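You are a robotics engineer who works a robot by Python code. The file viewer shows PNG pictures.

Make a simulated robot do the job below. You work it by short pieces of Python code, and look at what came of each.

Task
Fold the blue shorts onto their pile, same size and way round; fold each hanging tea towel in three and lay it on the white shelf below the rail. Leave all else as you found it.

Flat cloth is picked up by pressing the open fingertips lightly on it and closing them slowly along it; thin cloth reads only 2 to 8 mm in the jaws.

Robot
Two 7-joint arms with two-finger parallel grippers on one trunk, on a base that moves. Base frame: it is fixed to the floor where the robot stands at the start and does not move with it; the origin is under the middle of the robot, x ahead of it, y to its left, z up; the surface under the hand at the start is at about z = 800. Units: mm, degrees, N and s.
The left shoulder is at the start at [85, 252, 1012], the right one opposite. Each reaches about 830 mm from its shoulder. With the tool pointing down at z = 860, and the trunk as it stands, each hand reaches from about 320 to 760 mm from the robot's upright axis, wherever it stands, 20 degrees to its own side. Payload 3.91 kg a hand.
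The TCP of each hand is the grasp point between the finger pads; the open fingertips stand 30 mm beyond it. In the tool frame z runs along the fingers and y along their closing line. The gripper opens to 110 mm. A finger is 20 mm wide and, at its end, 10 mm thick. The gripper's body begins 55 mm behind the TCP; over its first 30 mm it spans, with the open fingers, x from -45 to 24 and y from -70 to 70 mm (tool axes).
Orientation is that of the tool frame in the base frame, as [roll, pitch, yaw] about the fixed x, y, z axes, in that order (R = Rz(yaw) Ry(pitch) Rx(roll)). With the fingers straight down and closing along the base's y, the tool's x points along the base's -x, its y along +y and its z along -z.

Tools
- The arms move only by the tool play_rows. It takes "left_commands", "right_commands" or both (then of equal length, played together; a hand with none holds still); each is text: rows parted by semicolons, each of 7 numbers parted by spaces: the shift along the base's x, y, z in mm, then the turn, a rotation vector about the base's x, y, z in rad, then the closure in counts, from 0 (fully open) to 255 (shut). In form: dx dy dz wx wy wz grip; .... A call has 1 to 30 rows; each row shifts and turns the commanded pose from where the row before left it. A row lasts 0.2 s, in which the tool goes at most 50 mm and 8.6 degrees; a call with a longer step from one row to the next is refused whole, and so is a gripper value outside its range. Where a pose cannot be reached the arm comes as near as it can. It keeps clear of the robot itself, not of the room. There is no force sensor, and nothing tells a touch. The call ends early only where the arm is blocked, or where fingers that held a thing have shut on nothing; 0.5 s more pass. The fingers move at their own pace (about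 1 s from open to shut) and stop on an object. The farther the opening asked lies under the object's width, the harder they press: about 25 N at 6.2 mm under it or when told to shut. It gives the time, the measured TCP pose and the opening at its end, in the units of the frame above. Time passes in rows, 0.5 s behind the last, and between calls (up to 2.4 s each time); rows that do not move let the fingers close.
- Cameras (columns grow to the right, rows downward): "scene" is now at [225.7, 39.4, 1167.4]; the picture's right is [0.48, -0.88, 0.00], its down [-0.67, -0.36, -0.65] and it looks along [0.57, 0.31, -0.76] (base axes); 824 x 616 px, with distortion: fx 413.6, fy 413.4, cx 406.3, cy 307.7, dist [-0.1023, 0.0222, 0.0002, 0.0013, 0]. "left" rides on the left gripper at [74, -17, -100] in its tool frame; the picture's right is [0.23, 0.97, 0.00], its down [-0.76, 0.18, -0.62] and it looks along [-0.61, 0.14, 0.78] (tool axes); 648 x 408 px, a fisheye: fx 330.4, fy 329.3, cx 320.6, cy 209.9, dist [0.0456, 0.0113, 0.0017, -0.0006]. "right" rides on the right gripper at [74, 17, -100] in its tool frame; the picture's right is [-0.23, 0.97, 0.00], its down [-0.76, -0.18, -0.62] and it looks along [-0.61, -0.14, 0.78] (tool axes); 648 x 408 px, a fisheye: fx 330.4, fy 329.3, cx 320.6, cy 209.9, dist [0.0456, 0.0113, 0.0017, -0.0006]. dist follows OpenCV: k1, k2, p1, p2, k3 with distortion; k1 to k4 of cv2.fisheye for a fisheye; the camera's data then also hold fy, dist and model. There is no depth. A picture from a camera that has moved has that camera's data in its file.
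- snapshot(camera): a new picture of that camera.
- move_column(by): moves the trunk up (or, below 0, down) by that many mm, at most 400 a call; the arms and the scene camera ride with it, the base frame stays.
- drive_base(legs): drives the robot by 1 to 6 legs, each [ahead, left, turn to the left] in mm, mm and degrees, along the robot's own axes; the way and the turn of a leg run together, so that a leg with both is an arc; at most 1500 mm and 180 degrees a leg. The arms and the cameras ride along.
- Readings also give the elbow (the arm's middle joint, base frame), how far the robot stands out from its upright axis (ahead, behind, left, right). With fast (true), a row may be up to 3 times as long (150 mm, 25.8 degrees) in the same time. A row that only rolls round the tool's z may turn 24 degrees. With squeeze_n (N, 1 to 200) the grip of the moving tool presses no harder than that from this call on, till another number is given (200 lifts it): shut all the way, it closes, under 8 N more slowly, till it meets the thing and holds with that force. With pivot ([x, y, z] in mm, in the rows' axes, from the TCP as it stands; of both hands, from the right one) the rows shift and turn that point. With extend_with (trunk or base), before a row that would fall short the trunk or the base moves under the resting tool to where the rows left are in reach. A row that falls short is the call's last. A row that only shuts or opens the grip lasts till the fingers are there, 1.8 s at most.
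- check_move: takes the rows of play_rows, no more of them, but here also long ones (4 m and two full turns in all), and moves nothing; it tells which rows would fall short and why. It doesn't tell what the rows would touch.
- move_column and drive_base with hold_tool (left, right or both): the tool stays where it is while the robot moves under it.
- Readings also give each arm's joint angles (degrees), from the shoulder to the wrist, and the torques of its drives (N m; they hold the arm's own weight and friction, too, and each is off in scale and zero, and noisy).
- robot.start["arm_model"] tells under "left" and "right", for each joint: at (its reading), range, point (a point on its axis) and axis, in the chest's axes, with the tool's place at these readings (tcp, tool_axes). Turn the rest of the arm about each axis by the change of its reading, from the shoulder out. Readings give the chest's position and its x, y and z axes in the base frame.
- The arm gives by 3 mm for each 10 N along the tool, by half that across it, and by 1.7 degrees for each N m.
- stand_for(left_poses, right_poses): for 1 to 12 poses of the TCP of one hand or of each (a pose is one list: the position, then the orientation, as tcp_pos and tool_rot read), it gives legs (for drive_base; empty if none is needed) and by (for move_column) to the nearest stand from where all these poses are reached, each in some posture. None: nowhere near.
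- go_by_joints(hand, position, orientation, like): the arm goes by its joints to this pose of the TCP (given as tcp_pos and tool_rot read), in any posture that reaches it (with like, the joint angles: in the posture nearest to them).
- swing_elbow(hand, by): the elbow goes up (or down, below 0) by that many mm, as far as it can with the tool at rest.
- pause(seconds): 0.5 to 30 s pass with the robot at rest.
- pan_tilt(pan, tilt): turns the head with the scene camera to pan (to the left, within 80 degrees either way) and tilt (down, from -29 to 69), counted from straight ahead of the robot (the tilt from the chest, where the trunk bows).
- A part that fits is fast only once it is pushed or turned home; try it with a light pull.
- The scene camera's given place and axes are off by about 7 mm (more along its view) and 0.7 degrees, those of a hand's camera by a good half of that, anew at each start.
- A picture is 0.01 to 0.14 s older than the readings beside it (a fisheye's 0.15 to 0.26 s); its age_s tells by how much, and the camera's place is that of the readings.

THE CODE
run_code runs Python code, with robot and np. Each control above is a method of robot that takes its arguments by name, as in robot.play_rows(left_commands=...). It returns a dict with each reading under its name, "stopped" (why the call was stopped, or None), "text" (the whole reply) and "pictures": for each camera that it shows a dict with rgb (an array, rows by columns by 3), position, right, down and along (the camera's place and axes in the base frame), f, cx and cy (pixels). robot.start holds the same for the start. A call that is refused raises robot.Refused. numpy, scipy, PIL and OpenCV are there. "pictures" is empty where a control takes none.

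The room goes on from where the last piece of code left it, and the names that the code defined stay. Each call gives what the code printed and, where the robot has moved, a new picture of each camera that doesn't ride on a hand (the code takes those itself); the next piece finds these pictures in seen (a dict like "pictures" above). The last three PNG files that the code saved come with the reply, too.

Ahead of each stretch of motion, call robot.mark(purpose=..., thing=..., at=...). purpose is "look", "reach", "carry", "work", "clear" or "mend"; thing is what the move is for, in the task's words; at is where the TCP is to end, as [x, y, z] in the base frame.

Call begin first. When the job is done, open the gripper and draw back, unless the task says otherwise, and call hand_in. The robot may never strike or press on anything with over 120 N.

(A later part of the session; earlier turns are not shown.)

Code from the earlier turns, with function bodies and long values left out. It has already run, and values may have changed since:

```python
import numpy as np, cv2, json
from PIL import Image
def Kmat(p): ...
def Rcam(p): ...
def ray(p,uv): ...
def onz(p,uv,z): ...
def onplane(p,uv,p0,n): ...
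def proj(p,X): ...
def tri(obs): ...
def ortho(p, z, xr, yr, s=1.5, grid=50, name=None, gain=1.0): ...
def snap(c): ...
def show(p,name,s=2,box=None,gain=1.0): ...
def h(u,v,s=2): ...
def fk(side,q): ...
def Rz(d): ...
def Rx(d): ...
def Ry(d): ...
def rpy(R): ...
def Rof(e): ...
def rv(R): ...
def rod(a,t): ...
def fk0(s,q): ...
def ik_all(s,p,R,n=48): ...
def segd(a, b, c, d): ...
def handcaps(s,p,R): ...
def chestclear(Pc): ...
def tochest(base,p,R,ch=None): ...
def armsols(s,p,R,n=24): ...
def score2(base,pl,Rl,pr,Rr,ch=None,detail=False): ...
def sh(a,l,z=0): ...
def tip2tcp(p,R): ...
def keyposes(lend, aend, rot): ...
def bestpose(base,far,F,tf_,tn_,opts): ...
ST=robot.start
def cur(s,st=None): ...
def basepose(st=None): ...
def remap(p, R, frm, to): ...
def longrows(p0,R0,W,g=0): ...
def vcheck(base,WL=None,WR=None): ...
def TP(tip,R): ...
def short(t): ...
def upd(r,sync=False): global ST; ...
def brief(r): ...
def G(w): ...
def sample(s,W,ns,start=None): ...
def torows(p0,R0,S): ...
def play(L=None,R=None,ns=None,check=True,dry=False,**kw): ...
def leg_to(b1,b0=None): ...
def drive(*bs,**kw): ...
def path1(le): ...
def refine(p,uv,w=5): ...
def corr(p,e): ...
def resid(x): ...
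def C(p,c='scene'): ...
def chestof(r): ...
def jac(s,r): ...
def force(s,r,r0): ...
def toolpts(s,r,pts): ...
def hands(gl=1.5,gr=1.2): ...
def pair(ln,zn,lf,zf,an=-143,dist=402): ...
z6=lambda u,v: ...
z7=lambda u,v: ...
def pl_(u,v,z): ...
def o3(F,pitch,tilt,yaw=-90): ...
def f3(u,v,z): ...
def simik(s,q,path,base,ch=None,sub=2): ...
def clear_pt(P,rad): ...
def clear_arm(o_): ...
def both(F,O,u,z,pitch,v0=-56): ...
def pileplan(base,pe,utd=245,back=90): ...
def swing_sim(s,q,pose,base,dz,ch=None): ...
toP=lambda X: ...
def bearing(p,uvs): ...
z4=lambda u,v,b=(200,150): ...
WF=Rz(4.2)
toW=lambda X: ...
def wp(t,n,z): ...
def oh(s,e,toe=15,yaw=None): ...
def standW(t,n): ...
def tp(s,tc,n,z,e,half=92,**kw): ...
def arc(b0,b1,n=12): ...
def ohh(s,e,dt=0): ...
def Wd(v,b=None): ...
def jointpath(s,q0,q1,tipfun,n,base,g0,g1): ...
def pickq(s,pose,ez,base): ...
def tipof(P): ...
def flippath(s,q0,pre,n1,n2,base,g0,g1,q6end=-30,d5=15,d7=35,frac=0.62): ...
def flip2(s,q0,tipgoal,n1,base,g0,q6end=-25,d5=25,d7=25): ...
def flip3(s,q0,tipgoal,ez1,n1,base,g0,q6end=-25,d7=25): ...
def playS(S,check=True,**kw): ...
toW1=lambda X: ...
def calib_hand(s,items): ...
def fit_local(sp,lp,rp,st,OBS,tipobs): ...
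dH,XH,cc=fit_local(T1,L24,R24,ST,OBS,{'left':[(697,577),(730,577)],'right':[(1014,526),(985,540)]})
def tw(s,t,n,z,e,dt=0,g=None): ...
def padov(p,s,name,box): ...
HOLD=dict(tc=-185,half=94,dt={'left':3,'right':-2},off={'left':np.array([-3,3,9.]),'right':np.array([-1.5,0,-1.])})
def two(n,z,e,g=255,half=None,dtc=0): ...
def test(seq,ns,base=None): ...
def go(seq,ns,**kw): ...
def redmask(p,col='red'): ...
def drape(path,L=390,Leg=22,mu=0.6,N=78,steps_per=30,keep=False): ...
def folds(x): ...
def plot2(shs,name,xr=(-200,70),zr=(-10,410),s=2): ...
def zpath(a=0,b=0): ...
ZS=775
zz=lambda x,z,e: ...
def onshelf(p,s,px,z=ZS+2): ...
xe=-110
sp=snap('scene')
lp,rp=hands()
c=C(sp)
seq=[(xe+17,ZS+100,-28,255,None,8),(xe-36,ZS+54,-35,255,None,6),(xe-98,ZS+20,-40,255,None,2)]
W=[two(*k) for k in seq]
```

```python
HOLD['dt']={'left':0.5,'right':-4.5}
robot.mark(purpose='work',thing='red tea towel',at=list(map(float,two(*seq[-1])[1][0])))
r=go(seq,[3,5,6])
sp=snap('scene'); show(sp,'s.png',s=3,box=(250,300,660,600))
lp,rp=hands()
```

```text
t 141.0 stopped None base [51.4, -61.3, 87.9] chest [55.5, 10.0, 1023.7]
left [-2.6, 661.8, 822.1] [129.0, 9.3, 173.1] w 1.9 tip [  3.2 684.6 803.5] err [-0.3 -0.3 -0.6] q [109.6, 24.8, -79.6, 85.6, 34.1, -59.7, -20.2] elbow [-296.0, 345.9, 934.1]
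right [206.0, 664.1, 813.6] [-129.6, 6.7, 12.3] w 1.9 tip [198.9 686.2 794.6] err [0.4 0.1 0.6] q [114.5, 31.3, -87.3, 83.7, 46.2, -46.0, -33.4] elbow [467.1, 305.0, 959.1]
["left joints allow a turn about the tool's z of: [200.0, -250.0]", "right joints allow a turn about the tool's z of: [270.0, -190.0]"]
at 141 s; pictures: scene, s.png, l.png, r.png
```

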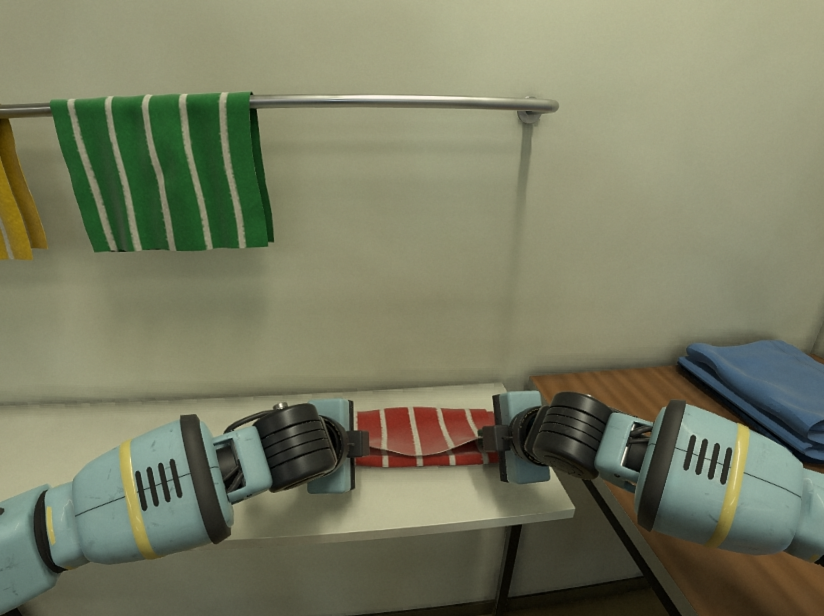

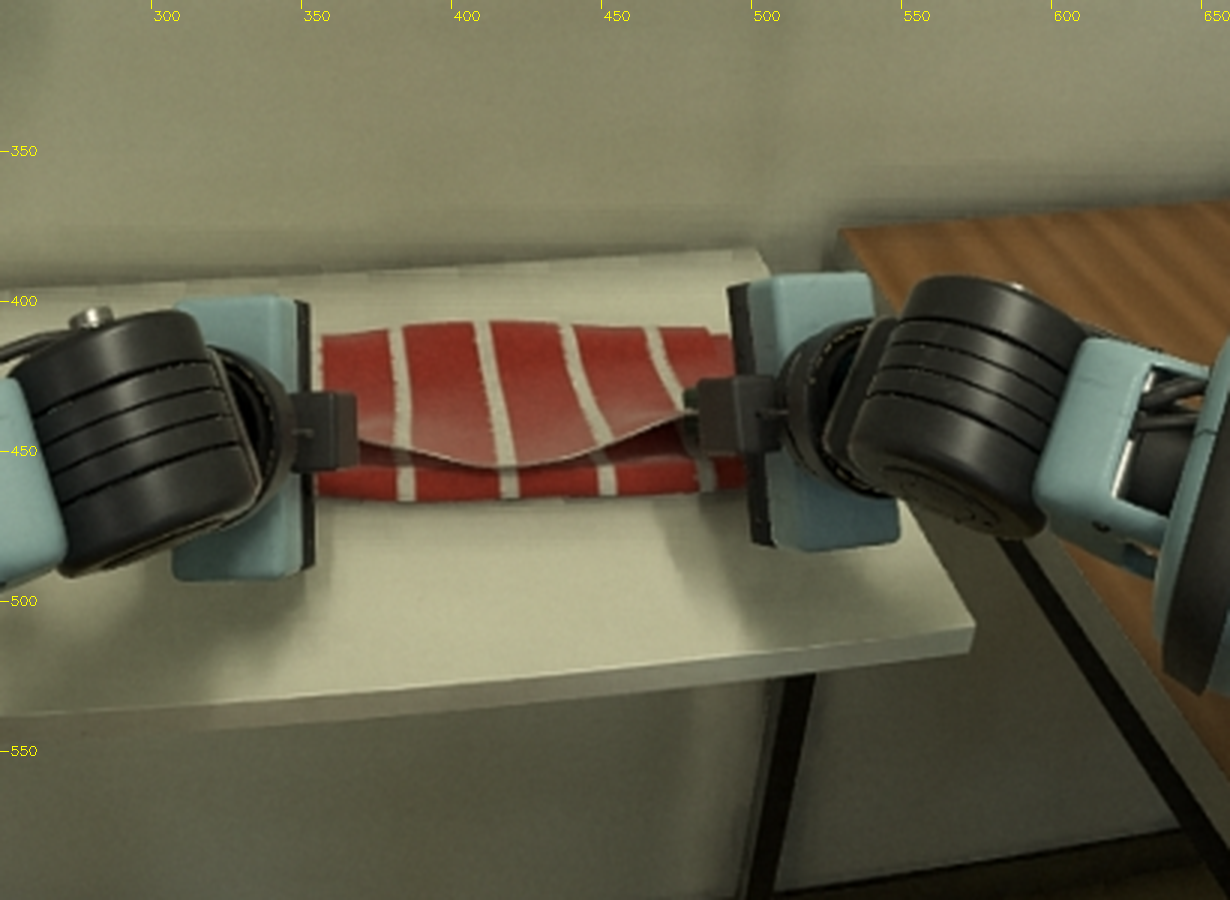

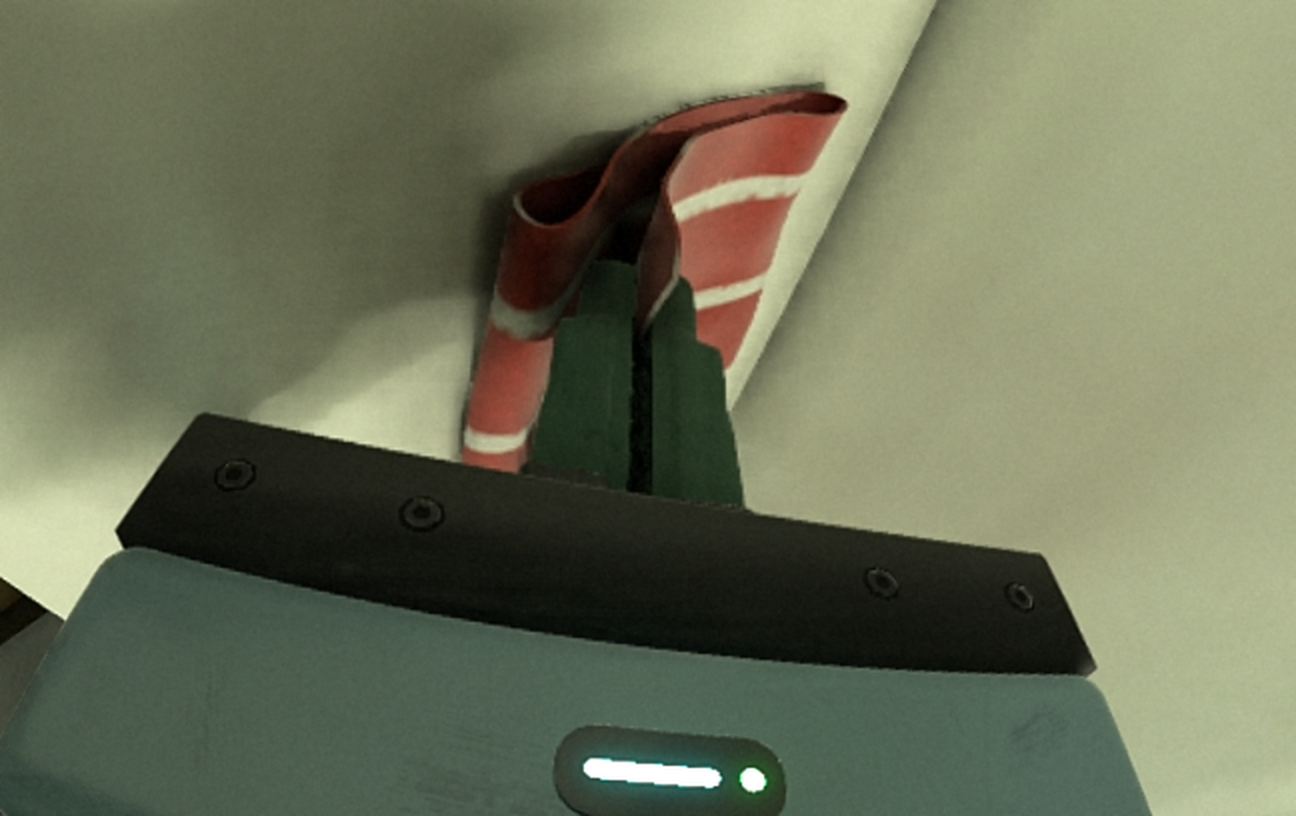

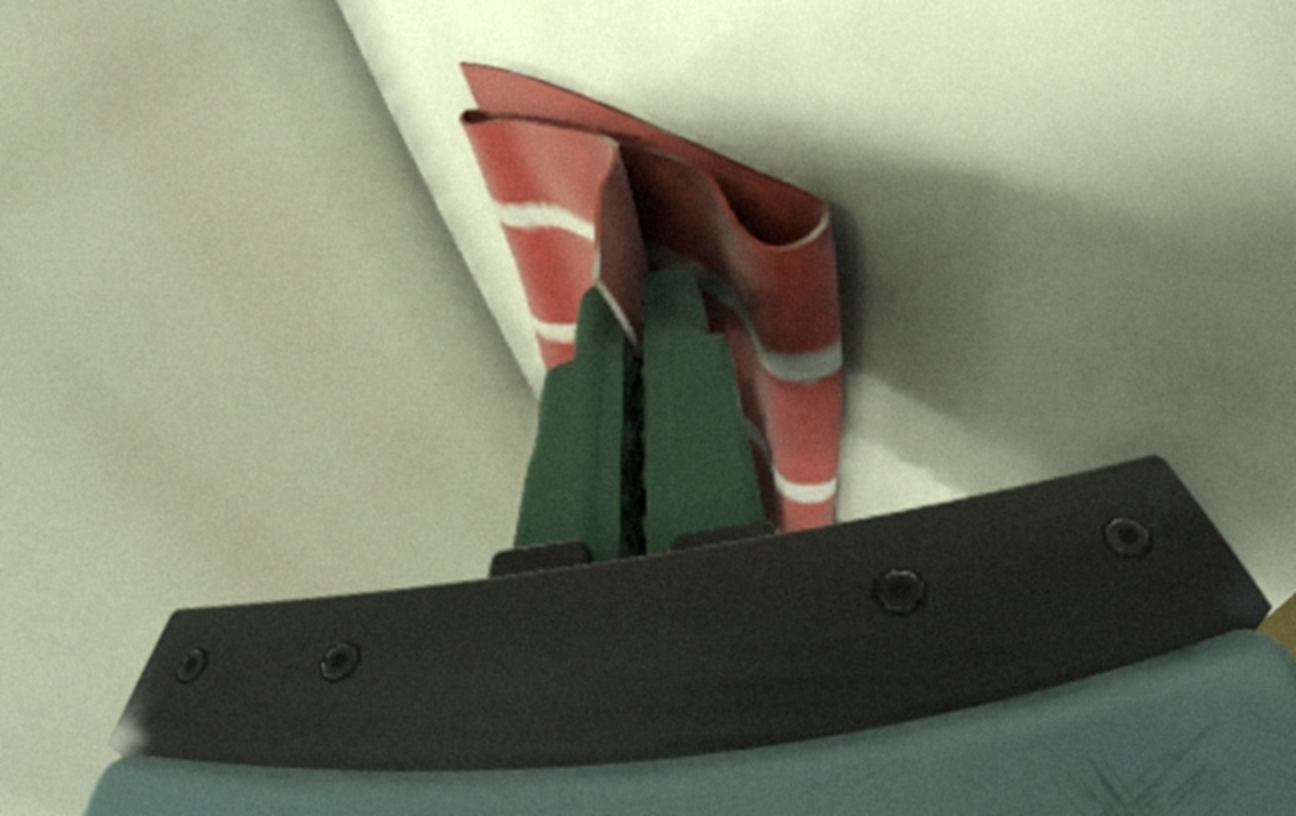

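```python
c=C(sp)
for z in (8,14,20): print(z,'hem mid',toW(onz(c,[(419,455.3)],ZS+z)))
print('fold2',toW(onz(c,[(358,412),(381,409.5),(410,407),(440,408),(466,408.5),(485,409)],ZS+10)))
print('L cam: free corner, fold2, fold1',onshelf(lp,'left',[(824,85)],ZS+1),onshelf(lp,'left',[(847,103)],ZS+7),onshelf(lp,'left',[(514,200)],ZS+8))
print('R cam: free corner, fold2, fold1',onshelf(rp,'right',[(461,64)],ZS+1),onshelf(rp,'right',[(461,117)],ZS+7),onshelf(rp,'right',[(830,210)],ZS+8))
for s,p,px in (('left',lp,(678,278)),('right',rp,(597,284))):
    c_=C(p,s); c_['position']=c_['position']+dH[s]
    P,R=cur(s); X=onplane(c_,[h(*px)],P+dH[s],R[:,1]) ; print(s,'hem corner',toW(X))
```

```text
8 hem mid [[-189. -220.  783.]]
14 hem mid [[-190. -226.  789.]]
20 hem mid [[-191. -233.  795.]]
fold2 [[-280. -108.  785.]
 [-241. -104.  785.]
 [-190. -101.  785.]
 [-139. -109.  785.]
 [ -94. -115.  785.]
 [ -61. -120.  785.]]
L cam: free corner, fold2, fold1 [[-311.0, -102.0]] [[-307.0, -93.0]] [[-315.0, -228.0]]
R cam: free corner, fold2, fold1 [[-46.0, -118.0]] [[-61.0, -117.0]] [[-56.0, -245.0]]
left hem corner [[-323. -228.  819.]]
right hem corner [[ -44. -241.  824.]]
at 141 s; pictures: none, as the robot has not moved
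```

```python
robot.mark(purpose='work',thing='red tea towel',at=list(map(float,two(xe-108,ZS+21,-40,255,None,2)[1][0])))
r=go([(xe-108,ZS+21,-40,255,None,3)],[2])
robot.mark(purpose='clear',thing='red tea towel',at=list(map(float,two(xe-190,ZS+110,-25,255,None,2)[1][0])))
g=G(24)
r=go([(xe-105,ZS+26,-40,g,None,3),(xe-106,ZS+27,-40,g,None,3),(xe-140,ZS+47,-38,g,None,3),(xe-185,ZS+110,-25,G(36),None,3)],[2,1,4,4])
sp=snap('scene'); show(sp,'s.png',s=3,box=(250,300,660,600))
lp,rp=hands()
```

```text
t 141.8 stopped None base [51.4, -61.3, 87.9] chest [55.5, 10.0, 1023.7]
left [-1.1, 651.9, 823.4] [129.0, 9.3, 173.1] w 1.9 tip [  4.7 674.7 804.8] err [-0.5 -0.3 -0.3] q [109.4, 25.5, -79.5, 88.2, 33.3, -61.3, -18.9] elbow [-300.0, 343.9, 932.0]
right [208.0, 654.2, 814.6] [-129.5, 6.7, 12.2] w 1.9 tip [200.9 676.4 795.6] err [0.7 0.1 0.6] q [114.2, 32.8, -87.1, 86.7, 45.0, -47.1, -31.9] elbow [475.0, 301.1, 958.0]
["left joints allow a turn about the tool's z of: [210.0, -250.0]", "right joints allow a turn about the tool's z of: [270.0, -200.0]"]
t 144.5 stopped None base [51.4, -61.3, 87.9] chest [55.4, 9.9, 1024.4]
left [5.0, 570.9, 906.6] [114.2, 6.0, 171.0] w 35.5 tip [ 10.6 597.7 894.4] err [-0.3 -0.4  0.3] q [112.4, 31.2, -80.6, 113.6, 18.0, -76.3, -7.5] elbow [-331.0, 336.0, 952.1]
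right [214.1, 572.6, 896.7] [-114.5, 4.4, 13.6] w 35.9 tip [206.8 598.9 884.3] err [ 0.9 -0.6  0.2] q [113.8, 45.0, -83.0, 115.1, 23.9, -56.8, -15.9] elbow [532.1, 259.0, 966.0]
["left joints allow a turn about the tool's z of: [220.0, -220.0]", "right joints allow a turn about the tool's z of: [270.0, -210.0]"]
at 144 s; pictures: scene, s.png, l.png, r.png
```

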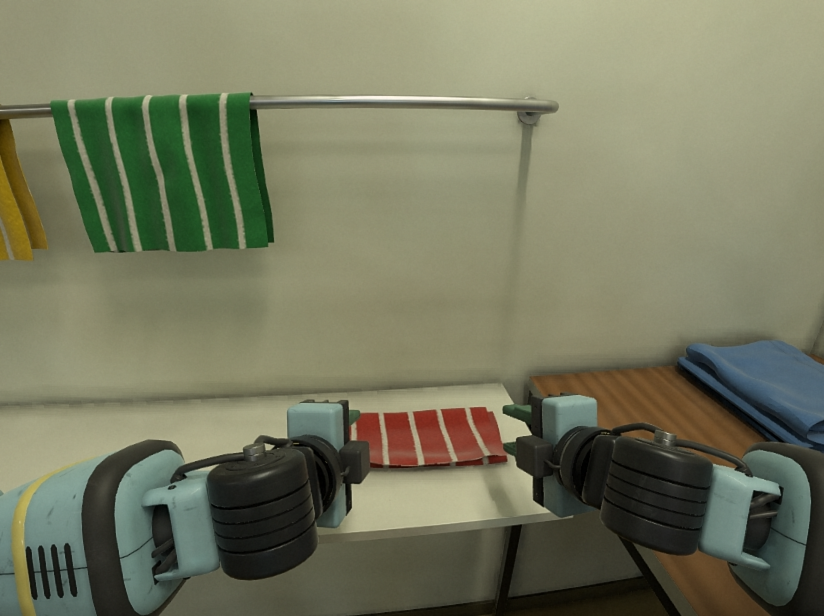

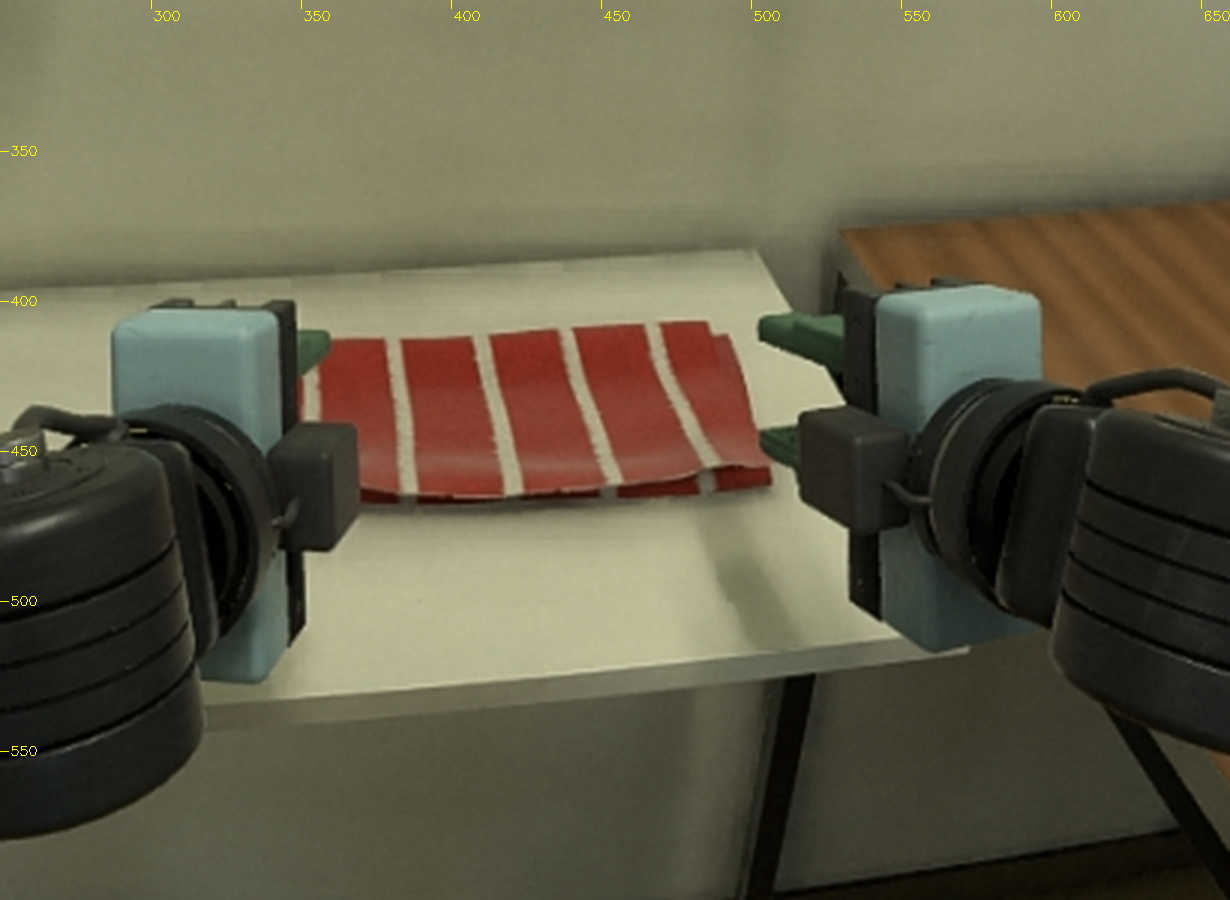

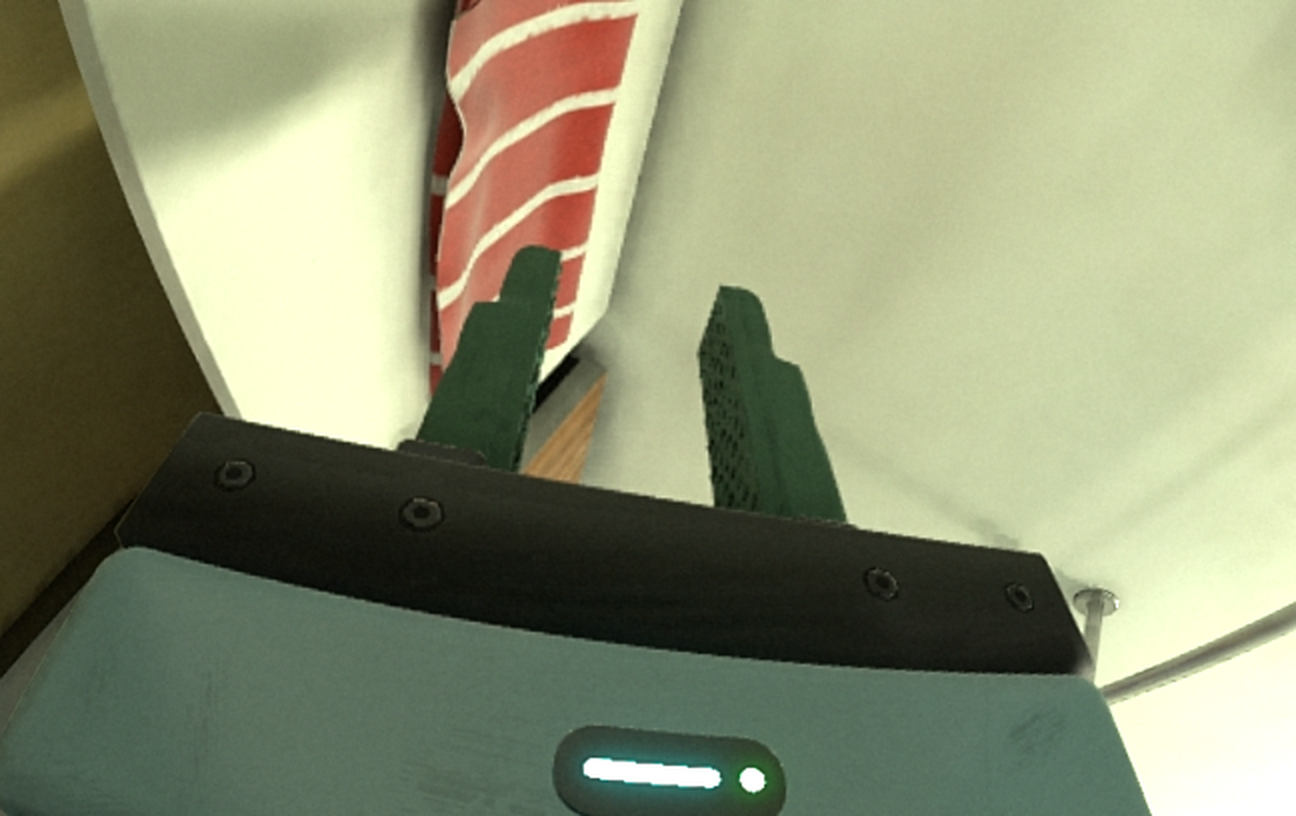

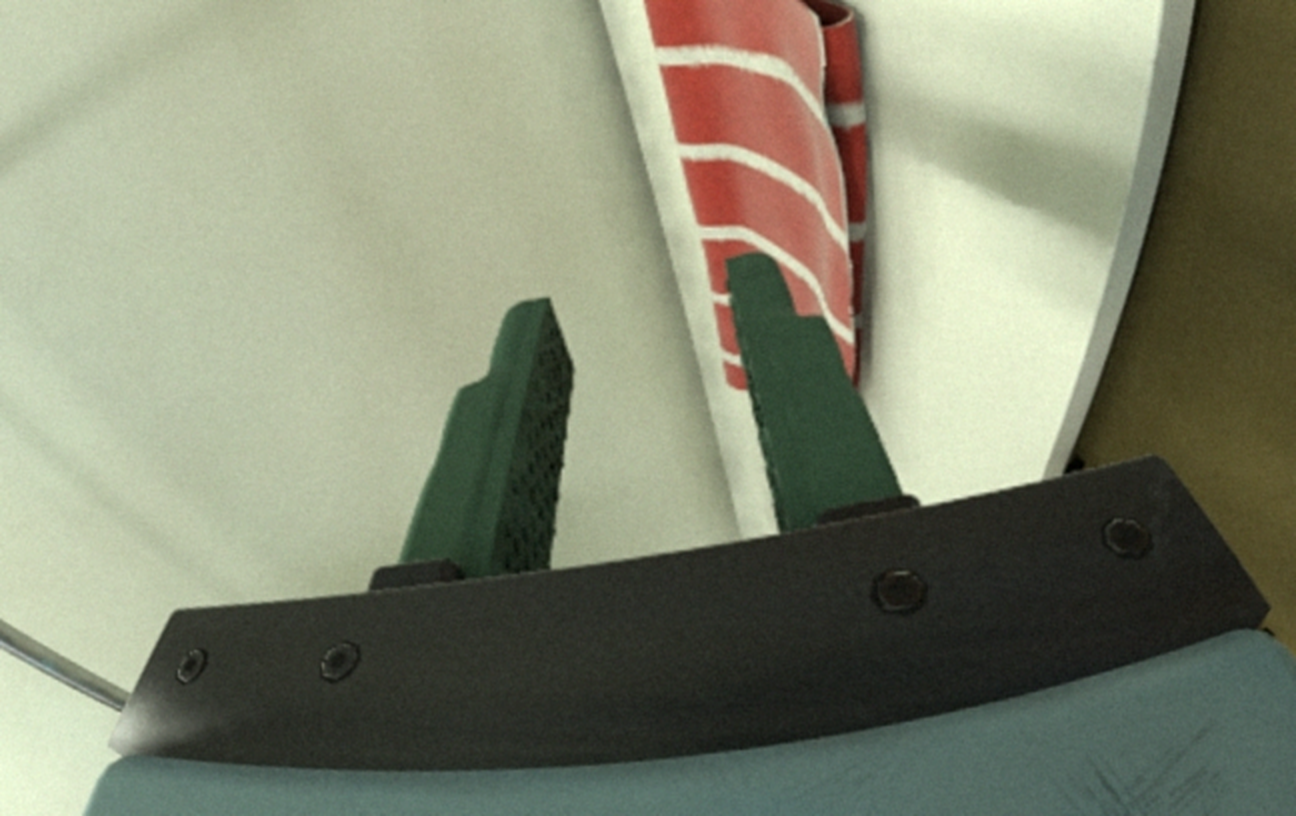

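```python
robot.mark(purpose='look',thing='floor beside the shelf',at=list(map(float,cur('left')[0])))
r=upd(robot.pan_tilt(pan=80,tilt=45))
sp2=snap('scene')
im=sp2['rgb'].copy(); c=C(sp2)
im=cv2.resize(im,None,fx=1.5,fy=1.5,interpolation=cv2.INTER_CUBIC)
for t in range(-1300,-400,100):
    for n in range(-1300,-500,100):
        P=wp(t,n,0)
        if (P-c['position'])@c['along']>200:
            u=proj(c,P)[0]*1.5
            if 0<u[0]<1236 and 0<u[1]<924:
                cv2.circle(im,(int(u[0]),int(u[1])),2,(255,0,0),-1)
                if t%200==-100%200 and n%200==100: cv2.putText(im,f'{t},{n}',(int(u[0])+2,int(u[1])-2),cv2.FONT_HERSHEY_SIMPLEX,0.4,(255,255,0),1)
Image.fromarray(im).save('s.png')
```

```text
at 146 s; pictures: scene, s.png
```

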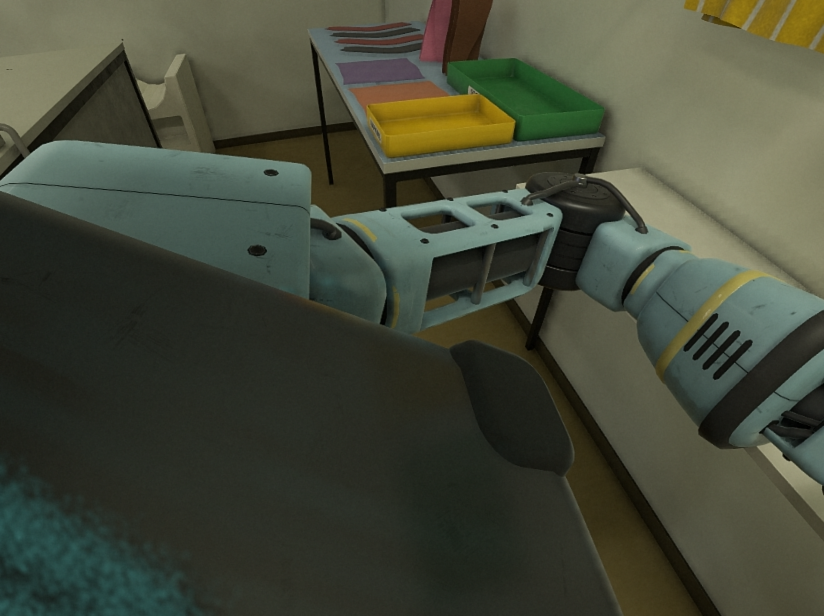

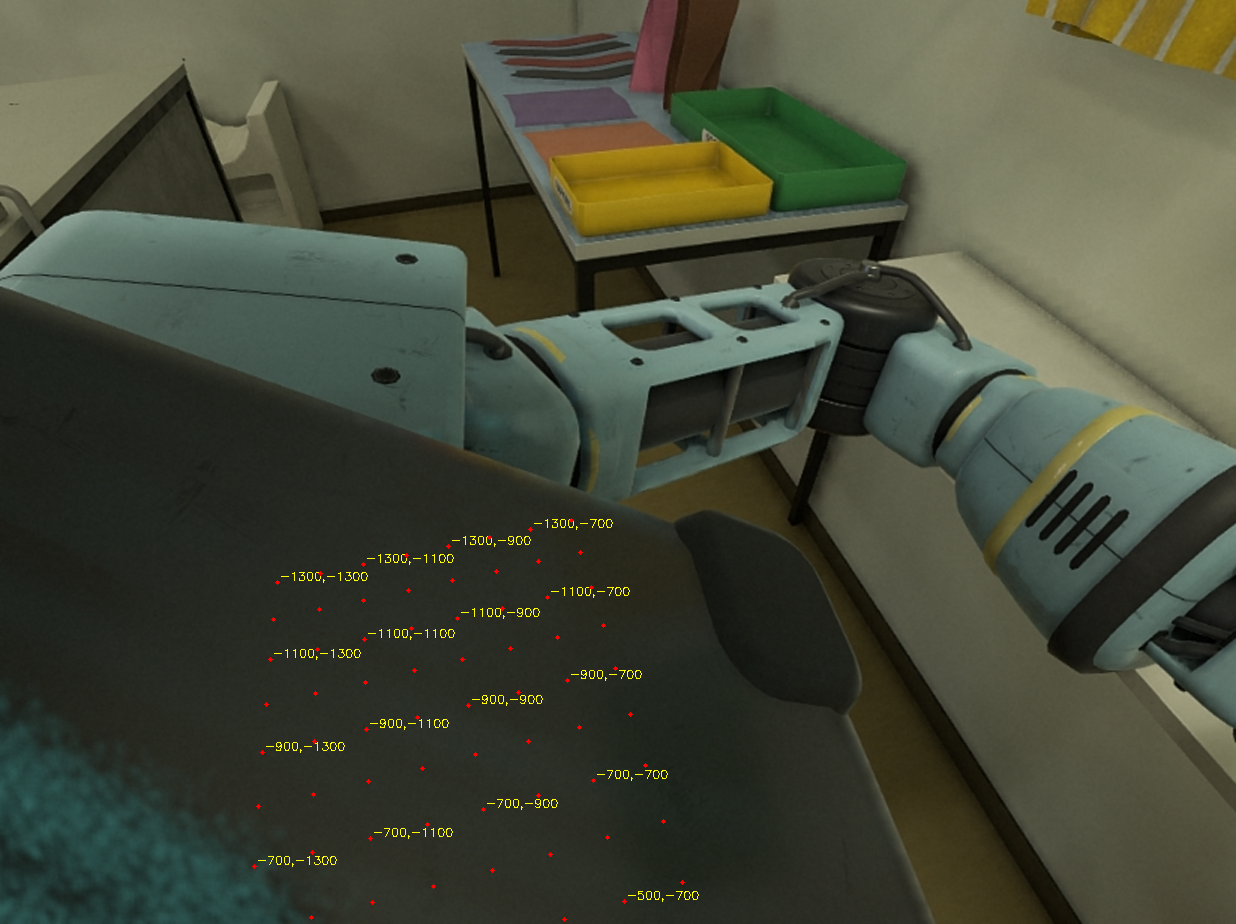

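```python
c=C(sp2); print(toW1(c['position']))
for z in (750,800,850,900,950):
    print(z,'counter',toW(onz(c,[(123,42),(60,103),(0,162)],z))[:,:2].tolist(),'tray table',toW(onz(c,[(384,164),(604,137),(308,29)],z))[:,:2].tolist())
print('leg foot',toW(onz(c,[(331,184),(530,348)],0)))
pics=[k for k,v in globals().items() if isinstance(v,dict) and 'rgb' in v and v['rgb'].shape[0]==616]
for k in pics:
    p=globals()[k]; print(k,toW1(p['position']),np.round(np.array(p['along'])@WF,2))
show(sp2,'s.png',s=4,box=(0,0,300,220),gain=1.4)
```

```text
[-352.8 -761.  1184.1]
750 counter [[-3017.0, -1552.0], [-2050.0, -1546.0], [-1579.0, -1549.0]] tray table [[-1215.0, -576.0], [-1225.0, 16.0], [-2811.0, -603.0]]
800 counter [[-2710.0, -1461.0], [-1854.0, -1456.0], [-1438.0, -1458.0]] tray table [[-1115.0, -598.0], [-1125.0, -73.0], [-2528.0, -621.0]]
850 counter [[-2403.0, -1369.0], [-1659.0, -1365.0], [-1297.0, -1368.0]] tray table [[-1016.0, -619.0], [-1024.0, -163.0], [-2245.0, -639.0]]
900 counter [[-2096.0, -1278.0], [-1463.0, -1275.0], [-1155.0, -1277.0]] tray table [[-917.0, -640.0], [-924.0, -252.0], [-1961.0, -657.0]]
950 counter [[-1789.0, -1187.0], [-1268.0, -1184.0], [-1014.0, -1186.0]] tray table [[-818.0, -661.0], [-823.0, -342.0], [-1678.0, -676.0]]
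leg foot [[-2548.  -608.     0.]
 [-1146.   -73.     0.]]
c [-352.8 -761.  1184.1] [-0.67  0.18 -0.72]
A1 [-158.8 -790.8 1224.5] [ 0.24  0.94 -0.26]
A2 [-125.1 -893.2 1143.3] [ 0.36 -0.03 -0.93]
sc [-108.2 -855.  1167.4] [ 0.59  0.27 -0.76]
A3 [-112.7 -820.7 1201. ] [ 0.64  0.61 -0.47]
A4 [  26.  -647.4 1173.6] [ 0.7  -0.1  -0.71]
A5 [  25.3 -647.3 1176.6] [ 0.7  -0.1  -0.71]
A6 [  25.9 -647.2 1173.6] [ 0.7  -0.1  -0.71]
A7 [  25.7 -647.5 1173.7] [ 0.7  -0.1  -0.71]
A8 [  26.2 -647.4 1173.6] [ 0.7  -0.1  -0.71]
A9 [  83.8 -524.7 1192.8] [ 0.64  0.54 -0.54]
c9 [  84.1 -528.8 1202.2] [ 0.63  0.55 -0.55]
A10 [  83.6 -524.9 1193.3] [ 0.64  0.54 -0.54]
A11 [  83.9 -525.  1192.1] [ 0.64  0.54 -0.54]
c11 [  84.2 -529.  1201.5] [ 0.63  0.55 -0.55]
A12 [  83.4 -525.  1193.7] [ 0.64  0.54 -0.54]
B0 [ -17.9 -490.  1219.5] [-0.27  0.91 -0.31]
cA [-156.9 -796.6 1232.7] [ 0.22  0.94 -0.27]
cB [ -13.4 -493.6 1227.9] [-0.28  0.91 -0.32]
B1p [-314.  -697.7 1216.1] [-0.4   0.85 -0.34]
cC [-309.1 -700.3 1224.7] [-0.42  0.84 -0.35]
T1 [-259.1 -689.2 1212.7] [ 0.11  0.92 -0.37]
cT [-256.3 -693.6 1221.7] [ 0.09  0.92 -0.38]
T2 [-259.1 -689.2 1213.2] [ 0.11  0.92 -0.37]
T3 [-259.2 -689.2 1213.2] [ 0.11  0.92 -0.37]
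T4 [-259.1 -689.1 1213. ] [ 0.11  0.92 -0.37]
T5 [-259.2 -689.3 1213.8] [ 0.11  0.92 -0.37]
sp [-259.1 -688.9 1212.6] [ 0.11  0.92 -0.37]
sp2 [-354.1 -764.  1174.4] [-0.68  0.2  -0.71]
at 146 s; pictures: s.png
```

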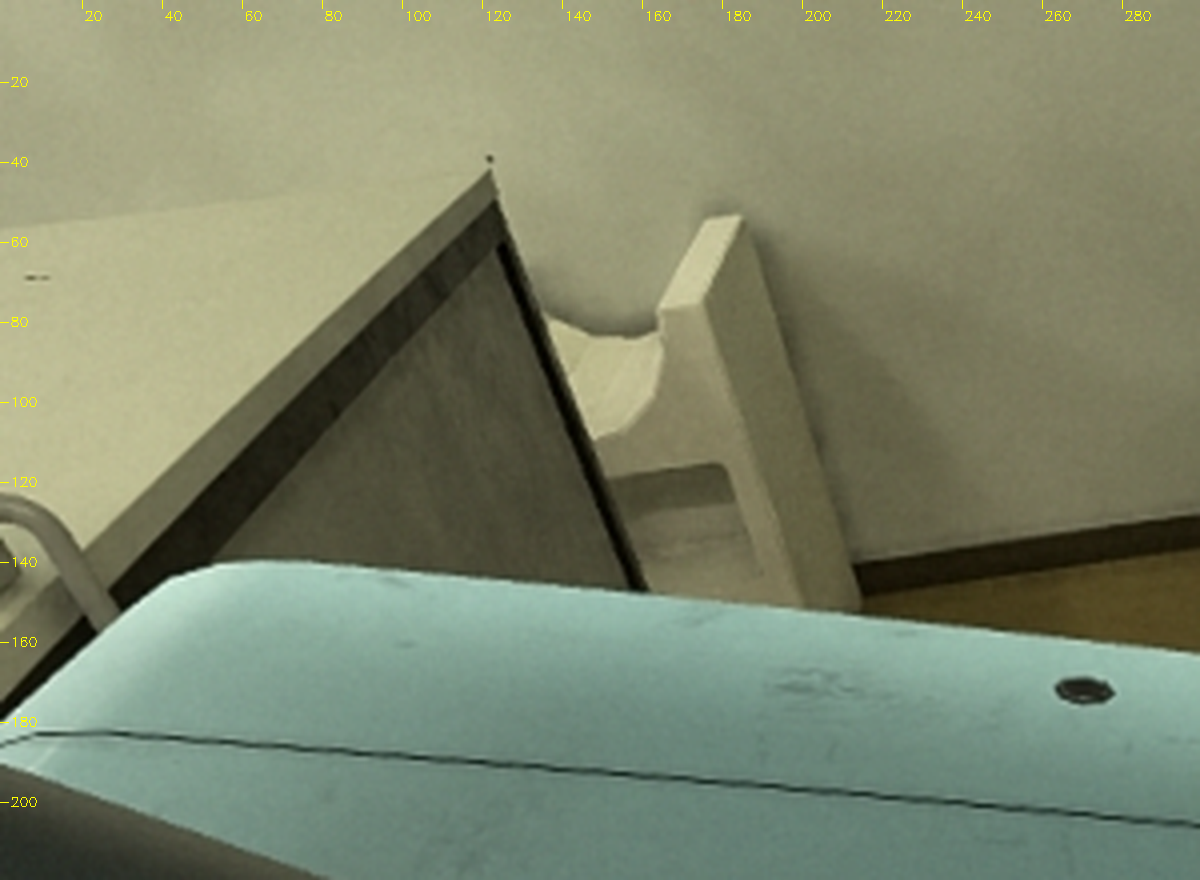

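```python
show(sp2,'a.png',s=12,box=(370,150,450,200),gain=2.0)
show(sp2,'b.png',s=12,box=(70,30,150,110),gain=2.0)
print('far wall',toW(onz(c,[(216,148),(298,136)],0)))
```

```text
far wall [[-3302. -1307.     0.]
 [-3308.  -740.     0.]]
at 146 s; pictures: a.png, b.png
```

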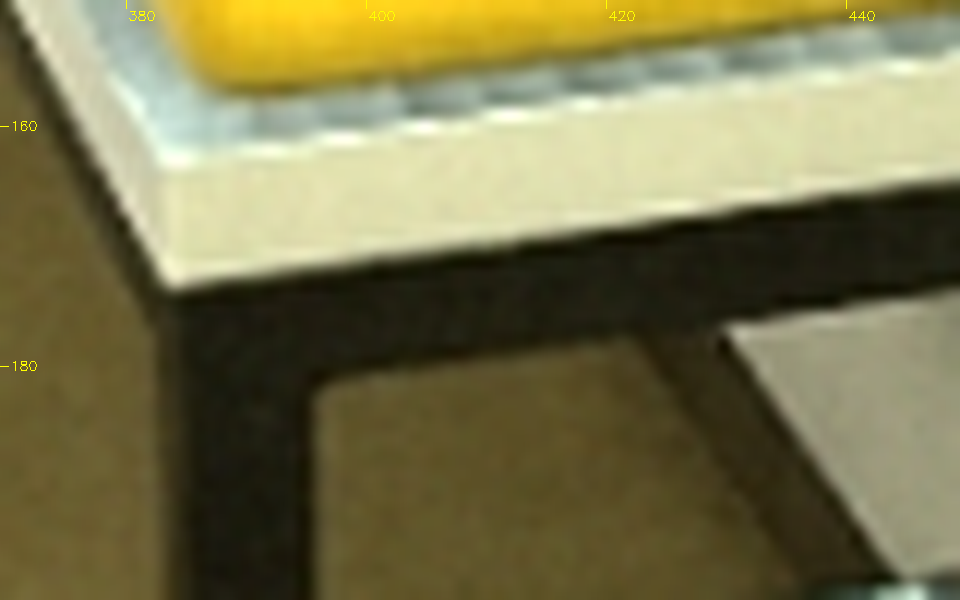

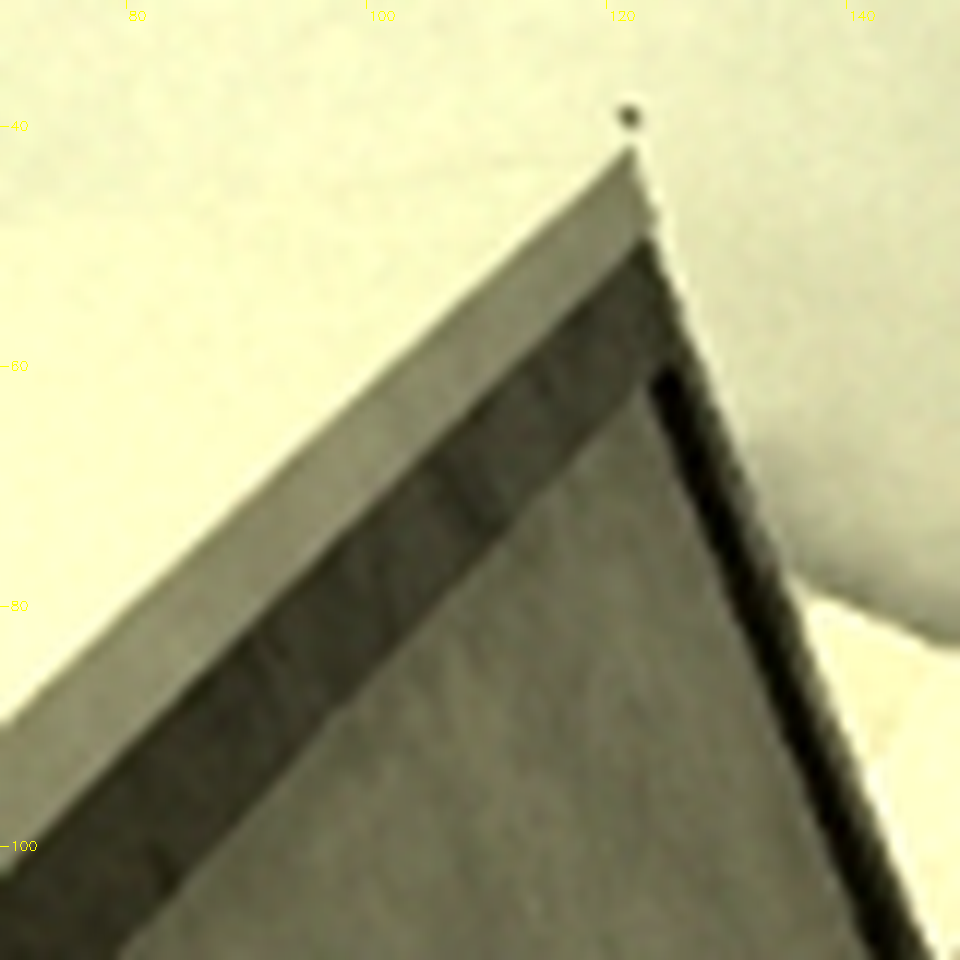

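```python
def zat(c,px,P):
    # height at which the ray of px passes the vertical through P
    q=onz(c,[px],0)[0]; o=c['position']; d=q-o; k=np.linalg.norm((P-o)[:2])/np.linalg.norm(d[:2]); return o[2]+k*d[2]
P=onz(c,[(383.5,163)],775)[0]; print('tray top thick',775-zat(c,(384,173.5),P))
for z in (740,775,800,850,900):
    P=onz(c,[(122,41.6)],z)[0]; print(z,toW1(P),'top',z-zat(c,(124.3,48.8),P),'apron',z-zat(c,(128,58),P))
```

```text
tray top thick 24.694415455422472
740 [-3093.  -1578.5   740. ] top 35.014738625269956 apron 81.43913259720819
775 [-2877.1 -1514.1   775. ] top 32.25492489747546 apron 75.02021173857179
800 [-2722.8 -1468.1   800. ] top 30.283629377622333 apron 70.43526826811717
850 [-2414.2 -1376.    850. ] top 26.34103833791596 apron 61.26538132720816
900 [-2105.7 -1284.    900. ] top 22.39844729820959 apron 52.095494386298924
at 146 s; pictures: none, as the robot has not moved
```

```python
bG=standW(-505,-928)
b0=basepose()
def pre(tc,half,n=-188,z=1036):
    return [tw('left',tc-half-3,n+3,z+9,45,0,G(44)),tw('right',tc+half-1.5,n,z-1,45,0,G(44))]
PG=pre(-514.5,92)
Wc=[remap(p,R,bG,b0)+(g,) for p,R,g in PG]
print([toW1(w[0]) for w in Wc])
print(vcheck(None,[Wc[0][:2]],[Wc[1][:2]])[:300])
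for i,s in enumerate(('left','right')):
    x=simik(s,ST[s+'_joint angles'],sample(s,[Wc[i]],[13]),b0,sub=0)
    print(s,clear_arm(x),[toW(x[j][1]).astype(int).tolist() for j in (3,6,9,12)],np.round(x[-1][0]))
```

```text
[array([-321.7, -212.2, 1024.5]), array([-122.2, -237.2, 1014.5])]
every row is in reach
left {'wall': 286, 'rail': 388, 'tow': 244, 'table': 35, 'lim': 31, 'q4': 80, 'err': 0} [[-651, -526, 945], [-657, -532, 929], [-643, -530, 918], [-628, -523, 922]] [107.  28. -82.  80. -78. -54.  37.]
right {'wall': 321, 'rail': 417, 'tow': 279, 'table': 9, 'lim': 29, 'q4': 79, 'err': 0} [[202, -654, 944], [174, -643, 906], [132, -623, 882], [110, -609, 887]] [100.  24. -73.  79. -84. -49.  34.]
at 146 s; pictures: scene
```

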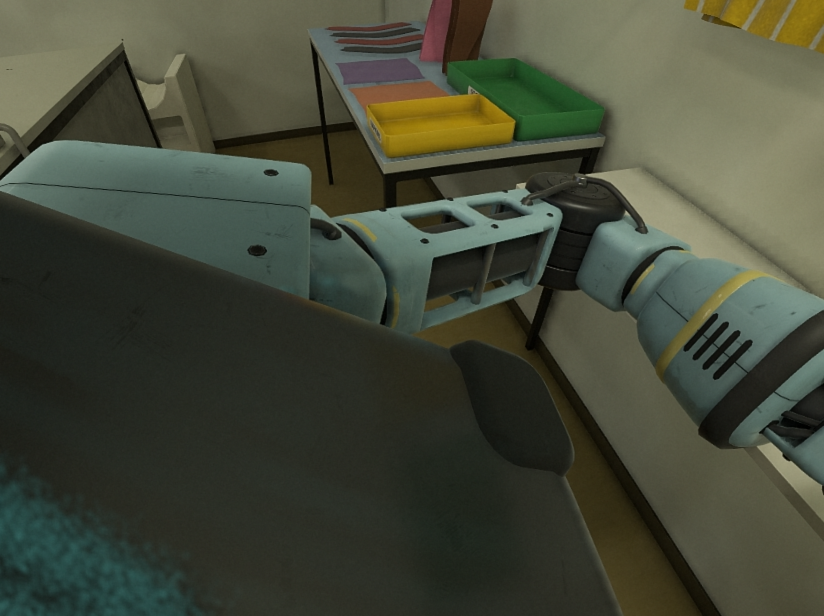

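```python
robot.mark(purpose='reach',thing='green tea towel',at=list(map(float,PG[1][0])))
r=upd(robot.pan_tilt(pan=0,tilt=22))
r=drive(bG)
print(toW1(np.r_[basepose()[:2],0]))
G0=snap('scene'); show(G0,'s.png',s=4,box=(270,60,560,300))
```

```text
[[2.8, 216.2, 6.3]] took 2.5999999999999943
t 150.9 stopped None base [-161.3, -59.9, 94.0] chest [-166.0, 9.3, 1024.1]
left [-277.6, 561.4, 906.2] [114.2, 6.0, 177.2] w 35.5 tip [-275.   588.7  894. ] err [0. 0. 0.] q [112.4, 31.2, -80.6, 113.6, 18.0, -76.2, -7.5] elbow [-585.9, 292.0, 952.1]
right [-70.2, 586.2, 896.8] [-114.5, 4.4, 19.9] w 35.9 tip [-80.4 611.5 884.4] err [0. 0. 0.] q [113.8, 44.9, -83.0, 115.1, 23.9, -56.8, -15.9] elbow [279.8, 309.8, 965.9]
[680.0, 320.0, 460.0, 530.0]
[-501.4 -925.7    0. ]
at 151 s; pictures: scene, s.png
```

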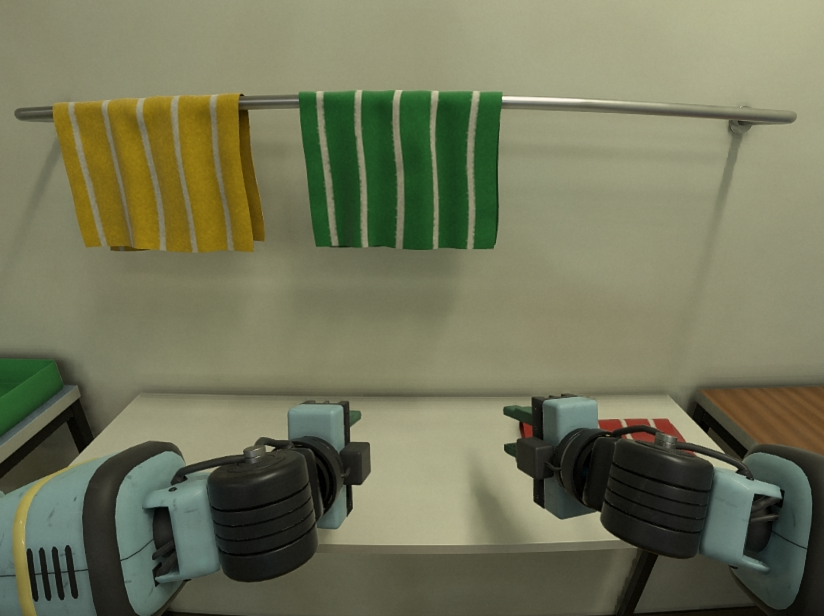

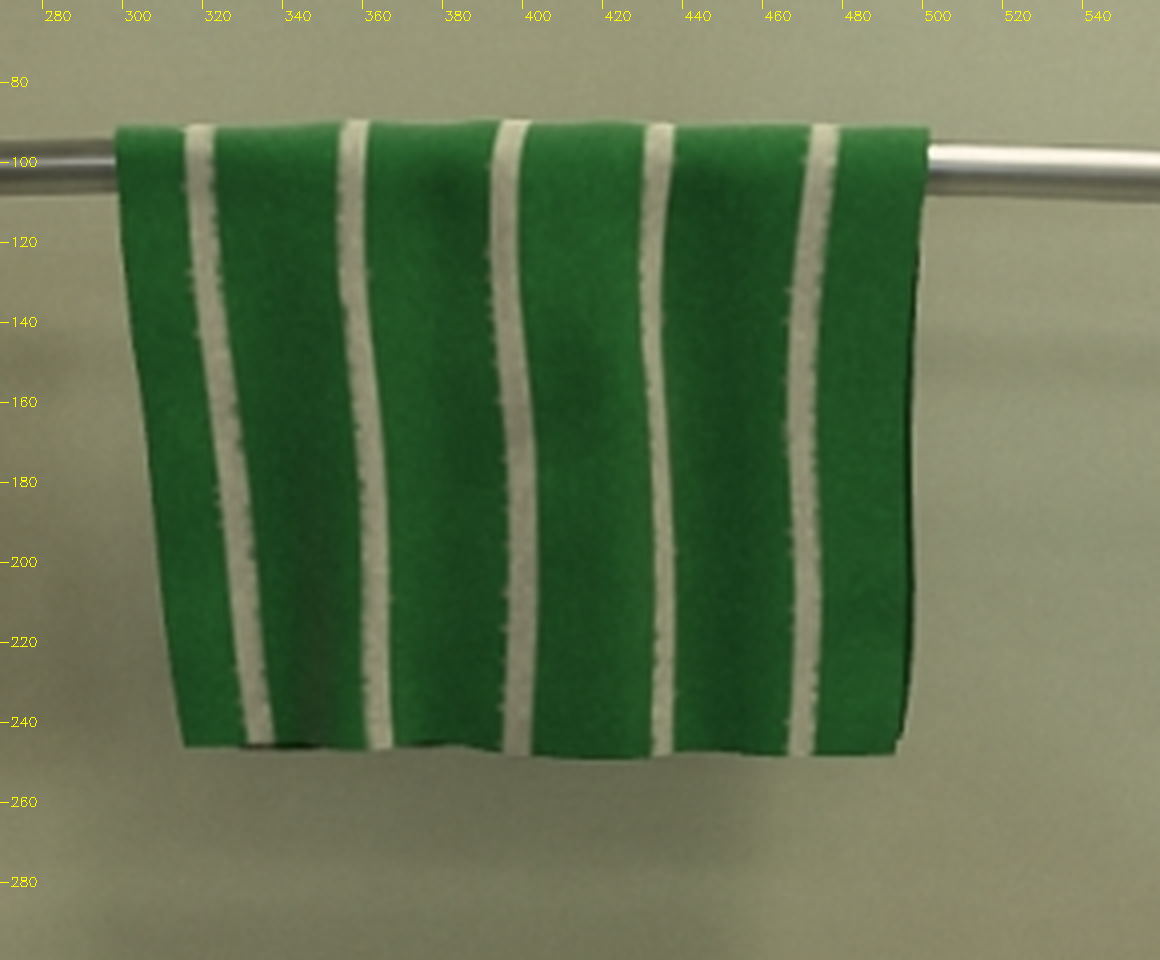

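```python
cG=C(G0); cS=C(sp)
show(sp,'a.png',s=4,box=(0,70,300,290),gain=1.3)
print('on n=-139',toW(onplane(cG,[(315.3,246),(493.3,248),(298.5,91.5),(501.5,91.5)],wp(0,-139,0),WF[:,1])))
print('shelf corners',toW(onz(cG,[(139,393.5),(668,395),(400,545)],ZS)))
print(vcheck(None,[PG[0][:2]],[PG[1][:2]])[:300])
for i,s in enumerate(('left','right')):
    x=simik(s,ST[s+'_joint angles'],sample(s,[PG[i]],[13]),basepose(),sub=0)
    print(s,clear_arm(x),[toW(x[j][1]).astype(int).tolist() for j in (3,6,9,12)],toW(x[-1][2]),np.round(x[-1][0]))
```

```text
on n=-139 [[-626. -139. 1087.]
 [-388. -139. 1085.]
 [-634. -139. 1277.]
 [-392. -139. 1277.]]
shelf corners [[-1.021e+03 -4.400e+01  7.750e+02]
 [-1.000e+00 -2.900e+01  7.750e+02]
 [-5.080e+02 -3.430e+02  7.750e+02]]
every row is in reach
left {'wall': 286, 'rail': 388, 'tow': 244, 'table': 35, 'lim': 30, 'q4': 81, 'err': 0} [[-909, -552, 945], [-915, -559, 929], [-902, -555, 918], [-889, -548, 921]] [-666. -335.  895.] [107.  29. -82.  81. -78. -54.  36.]
right {'wall': 288, 'rail': 397, 'tow': 252, 'table': 10, 'lim': 29, 'q4': 79, 'err': 0} [[-45, -585, 944], [-75, -577, 906], [-119, -562, 883], [-142, -550, 888]] [-367. -338.  885.] [100.  23. -73.  79. -84. -50.  33.]
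at 151 s; pictures: scene, a.png
```

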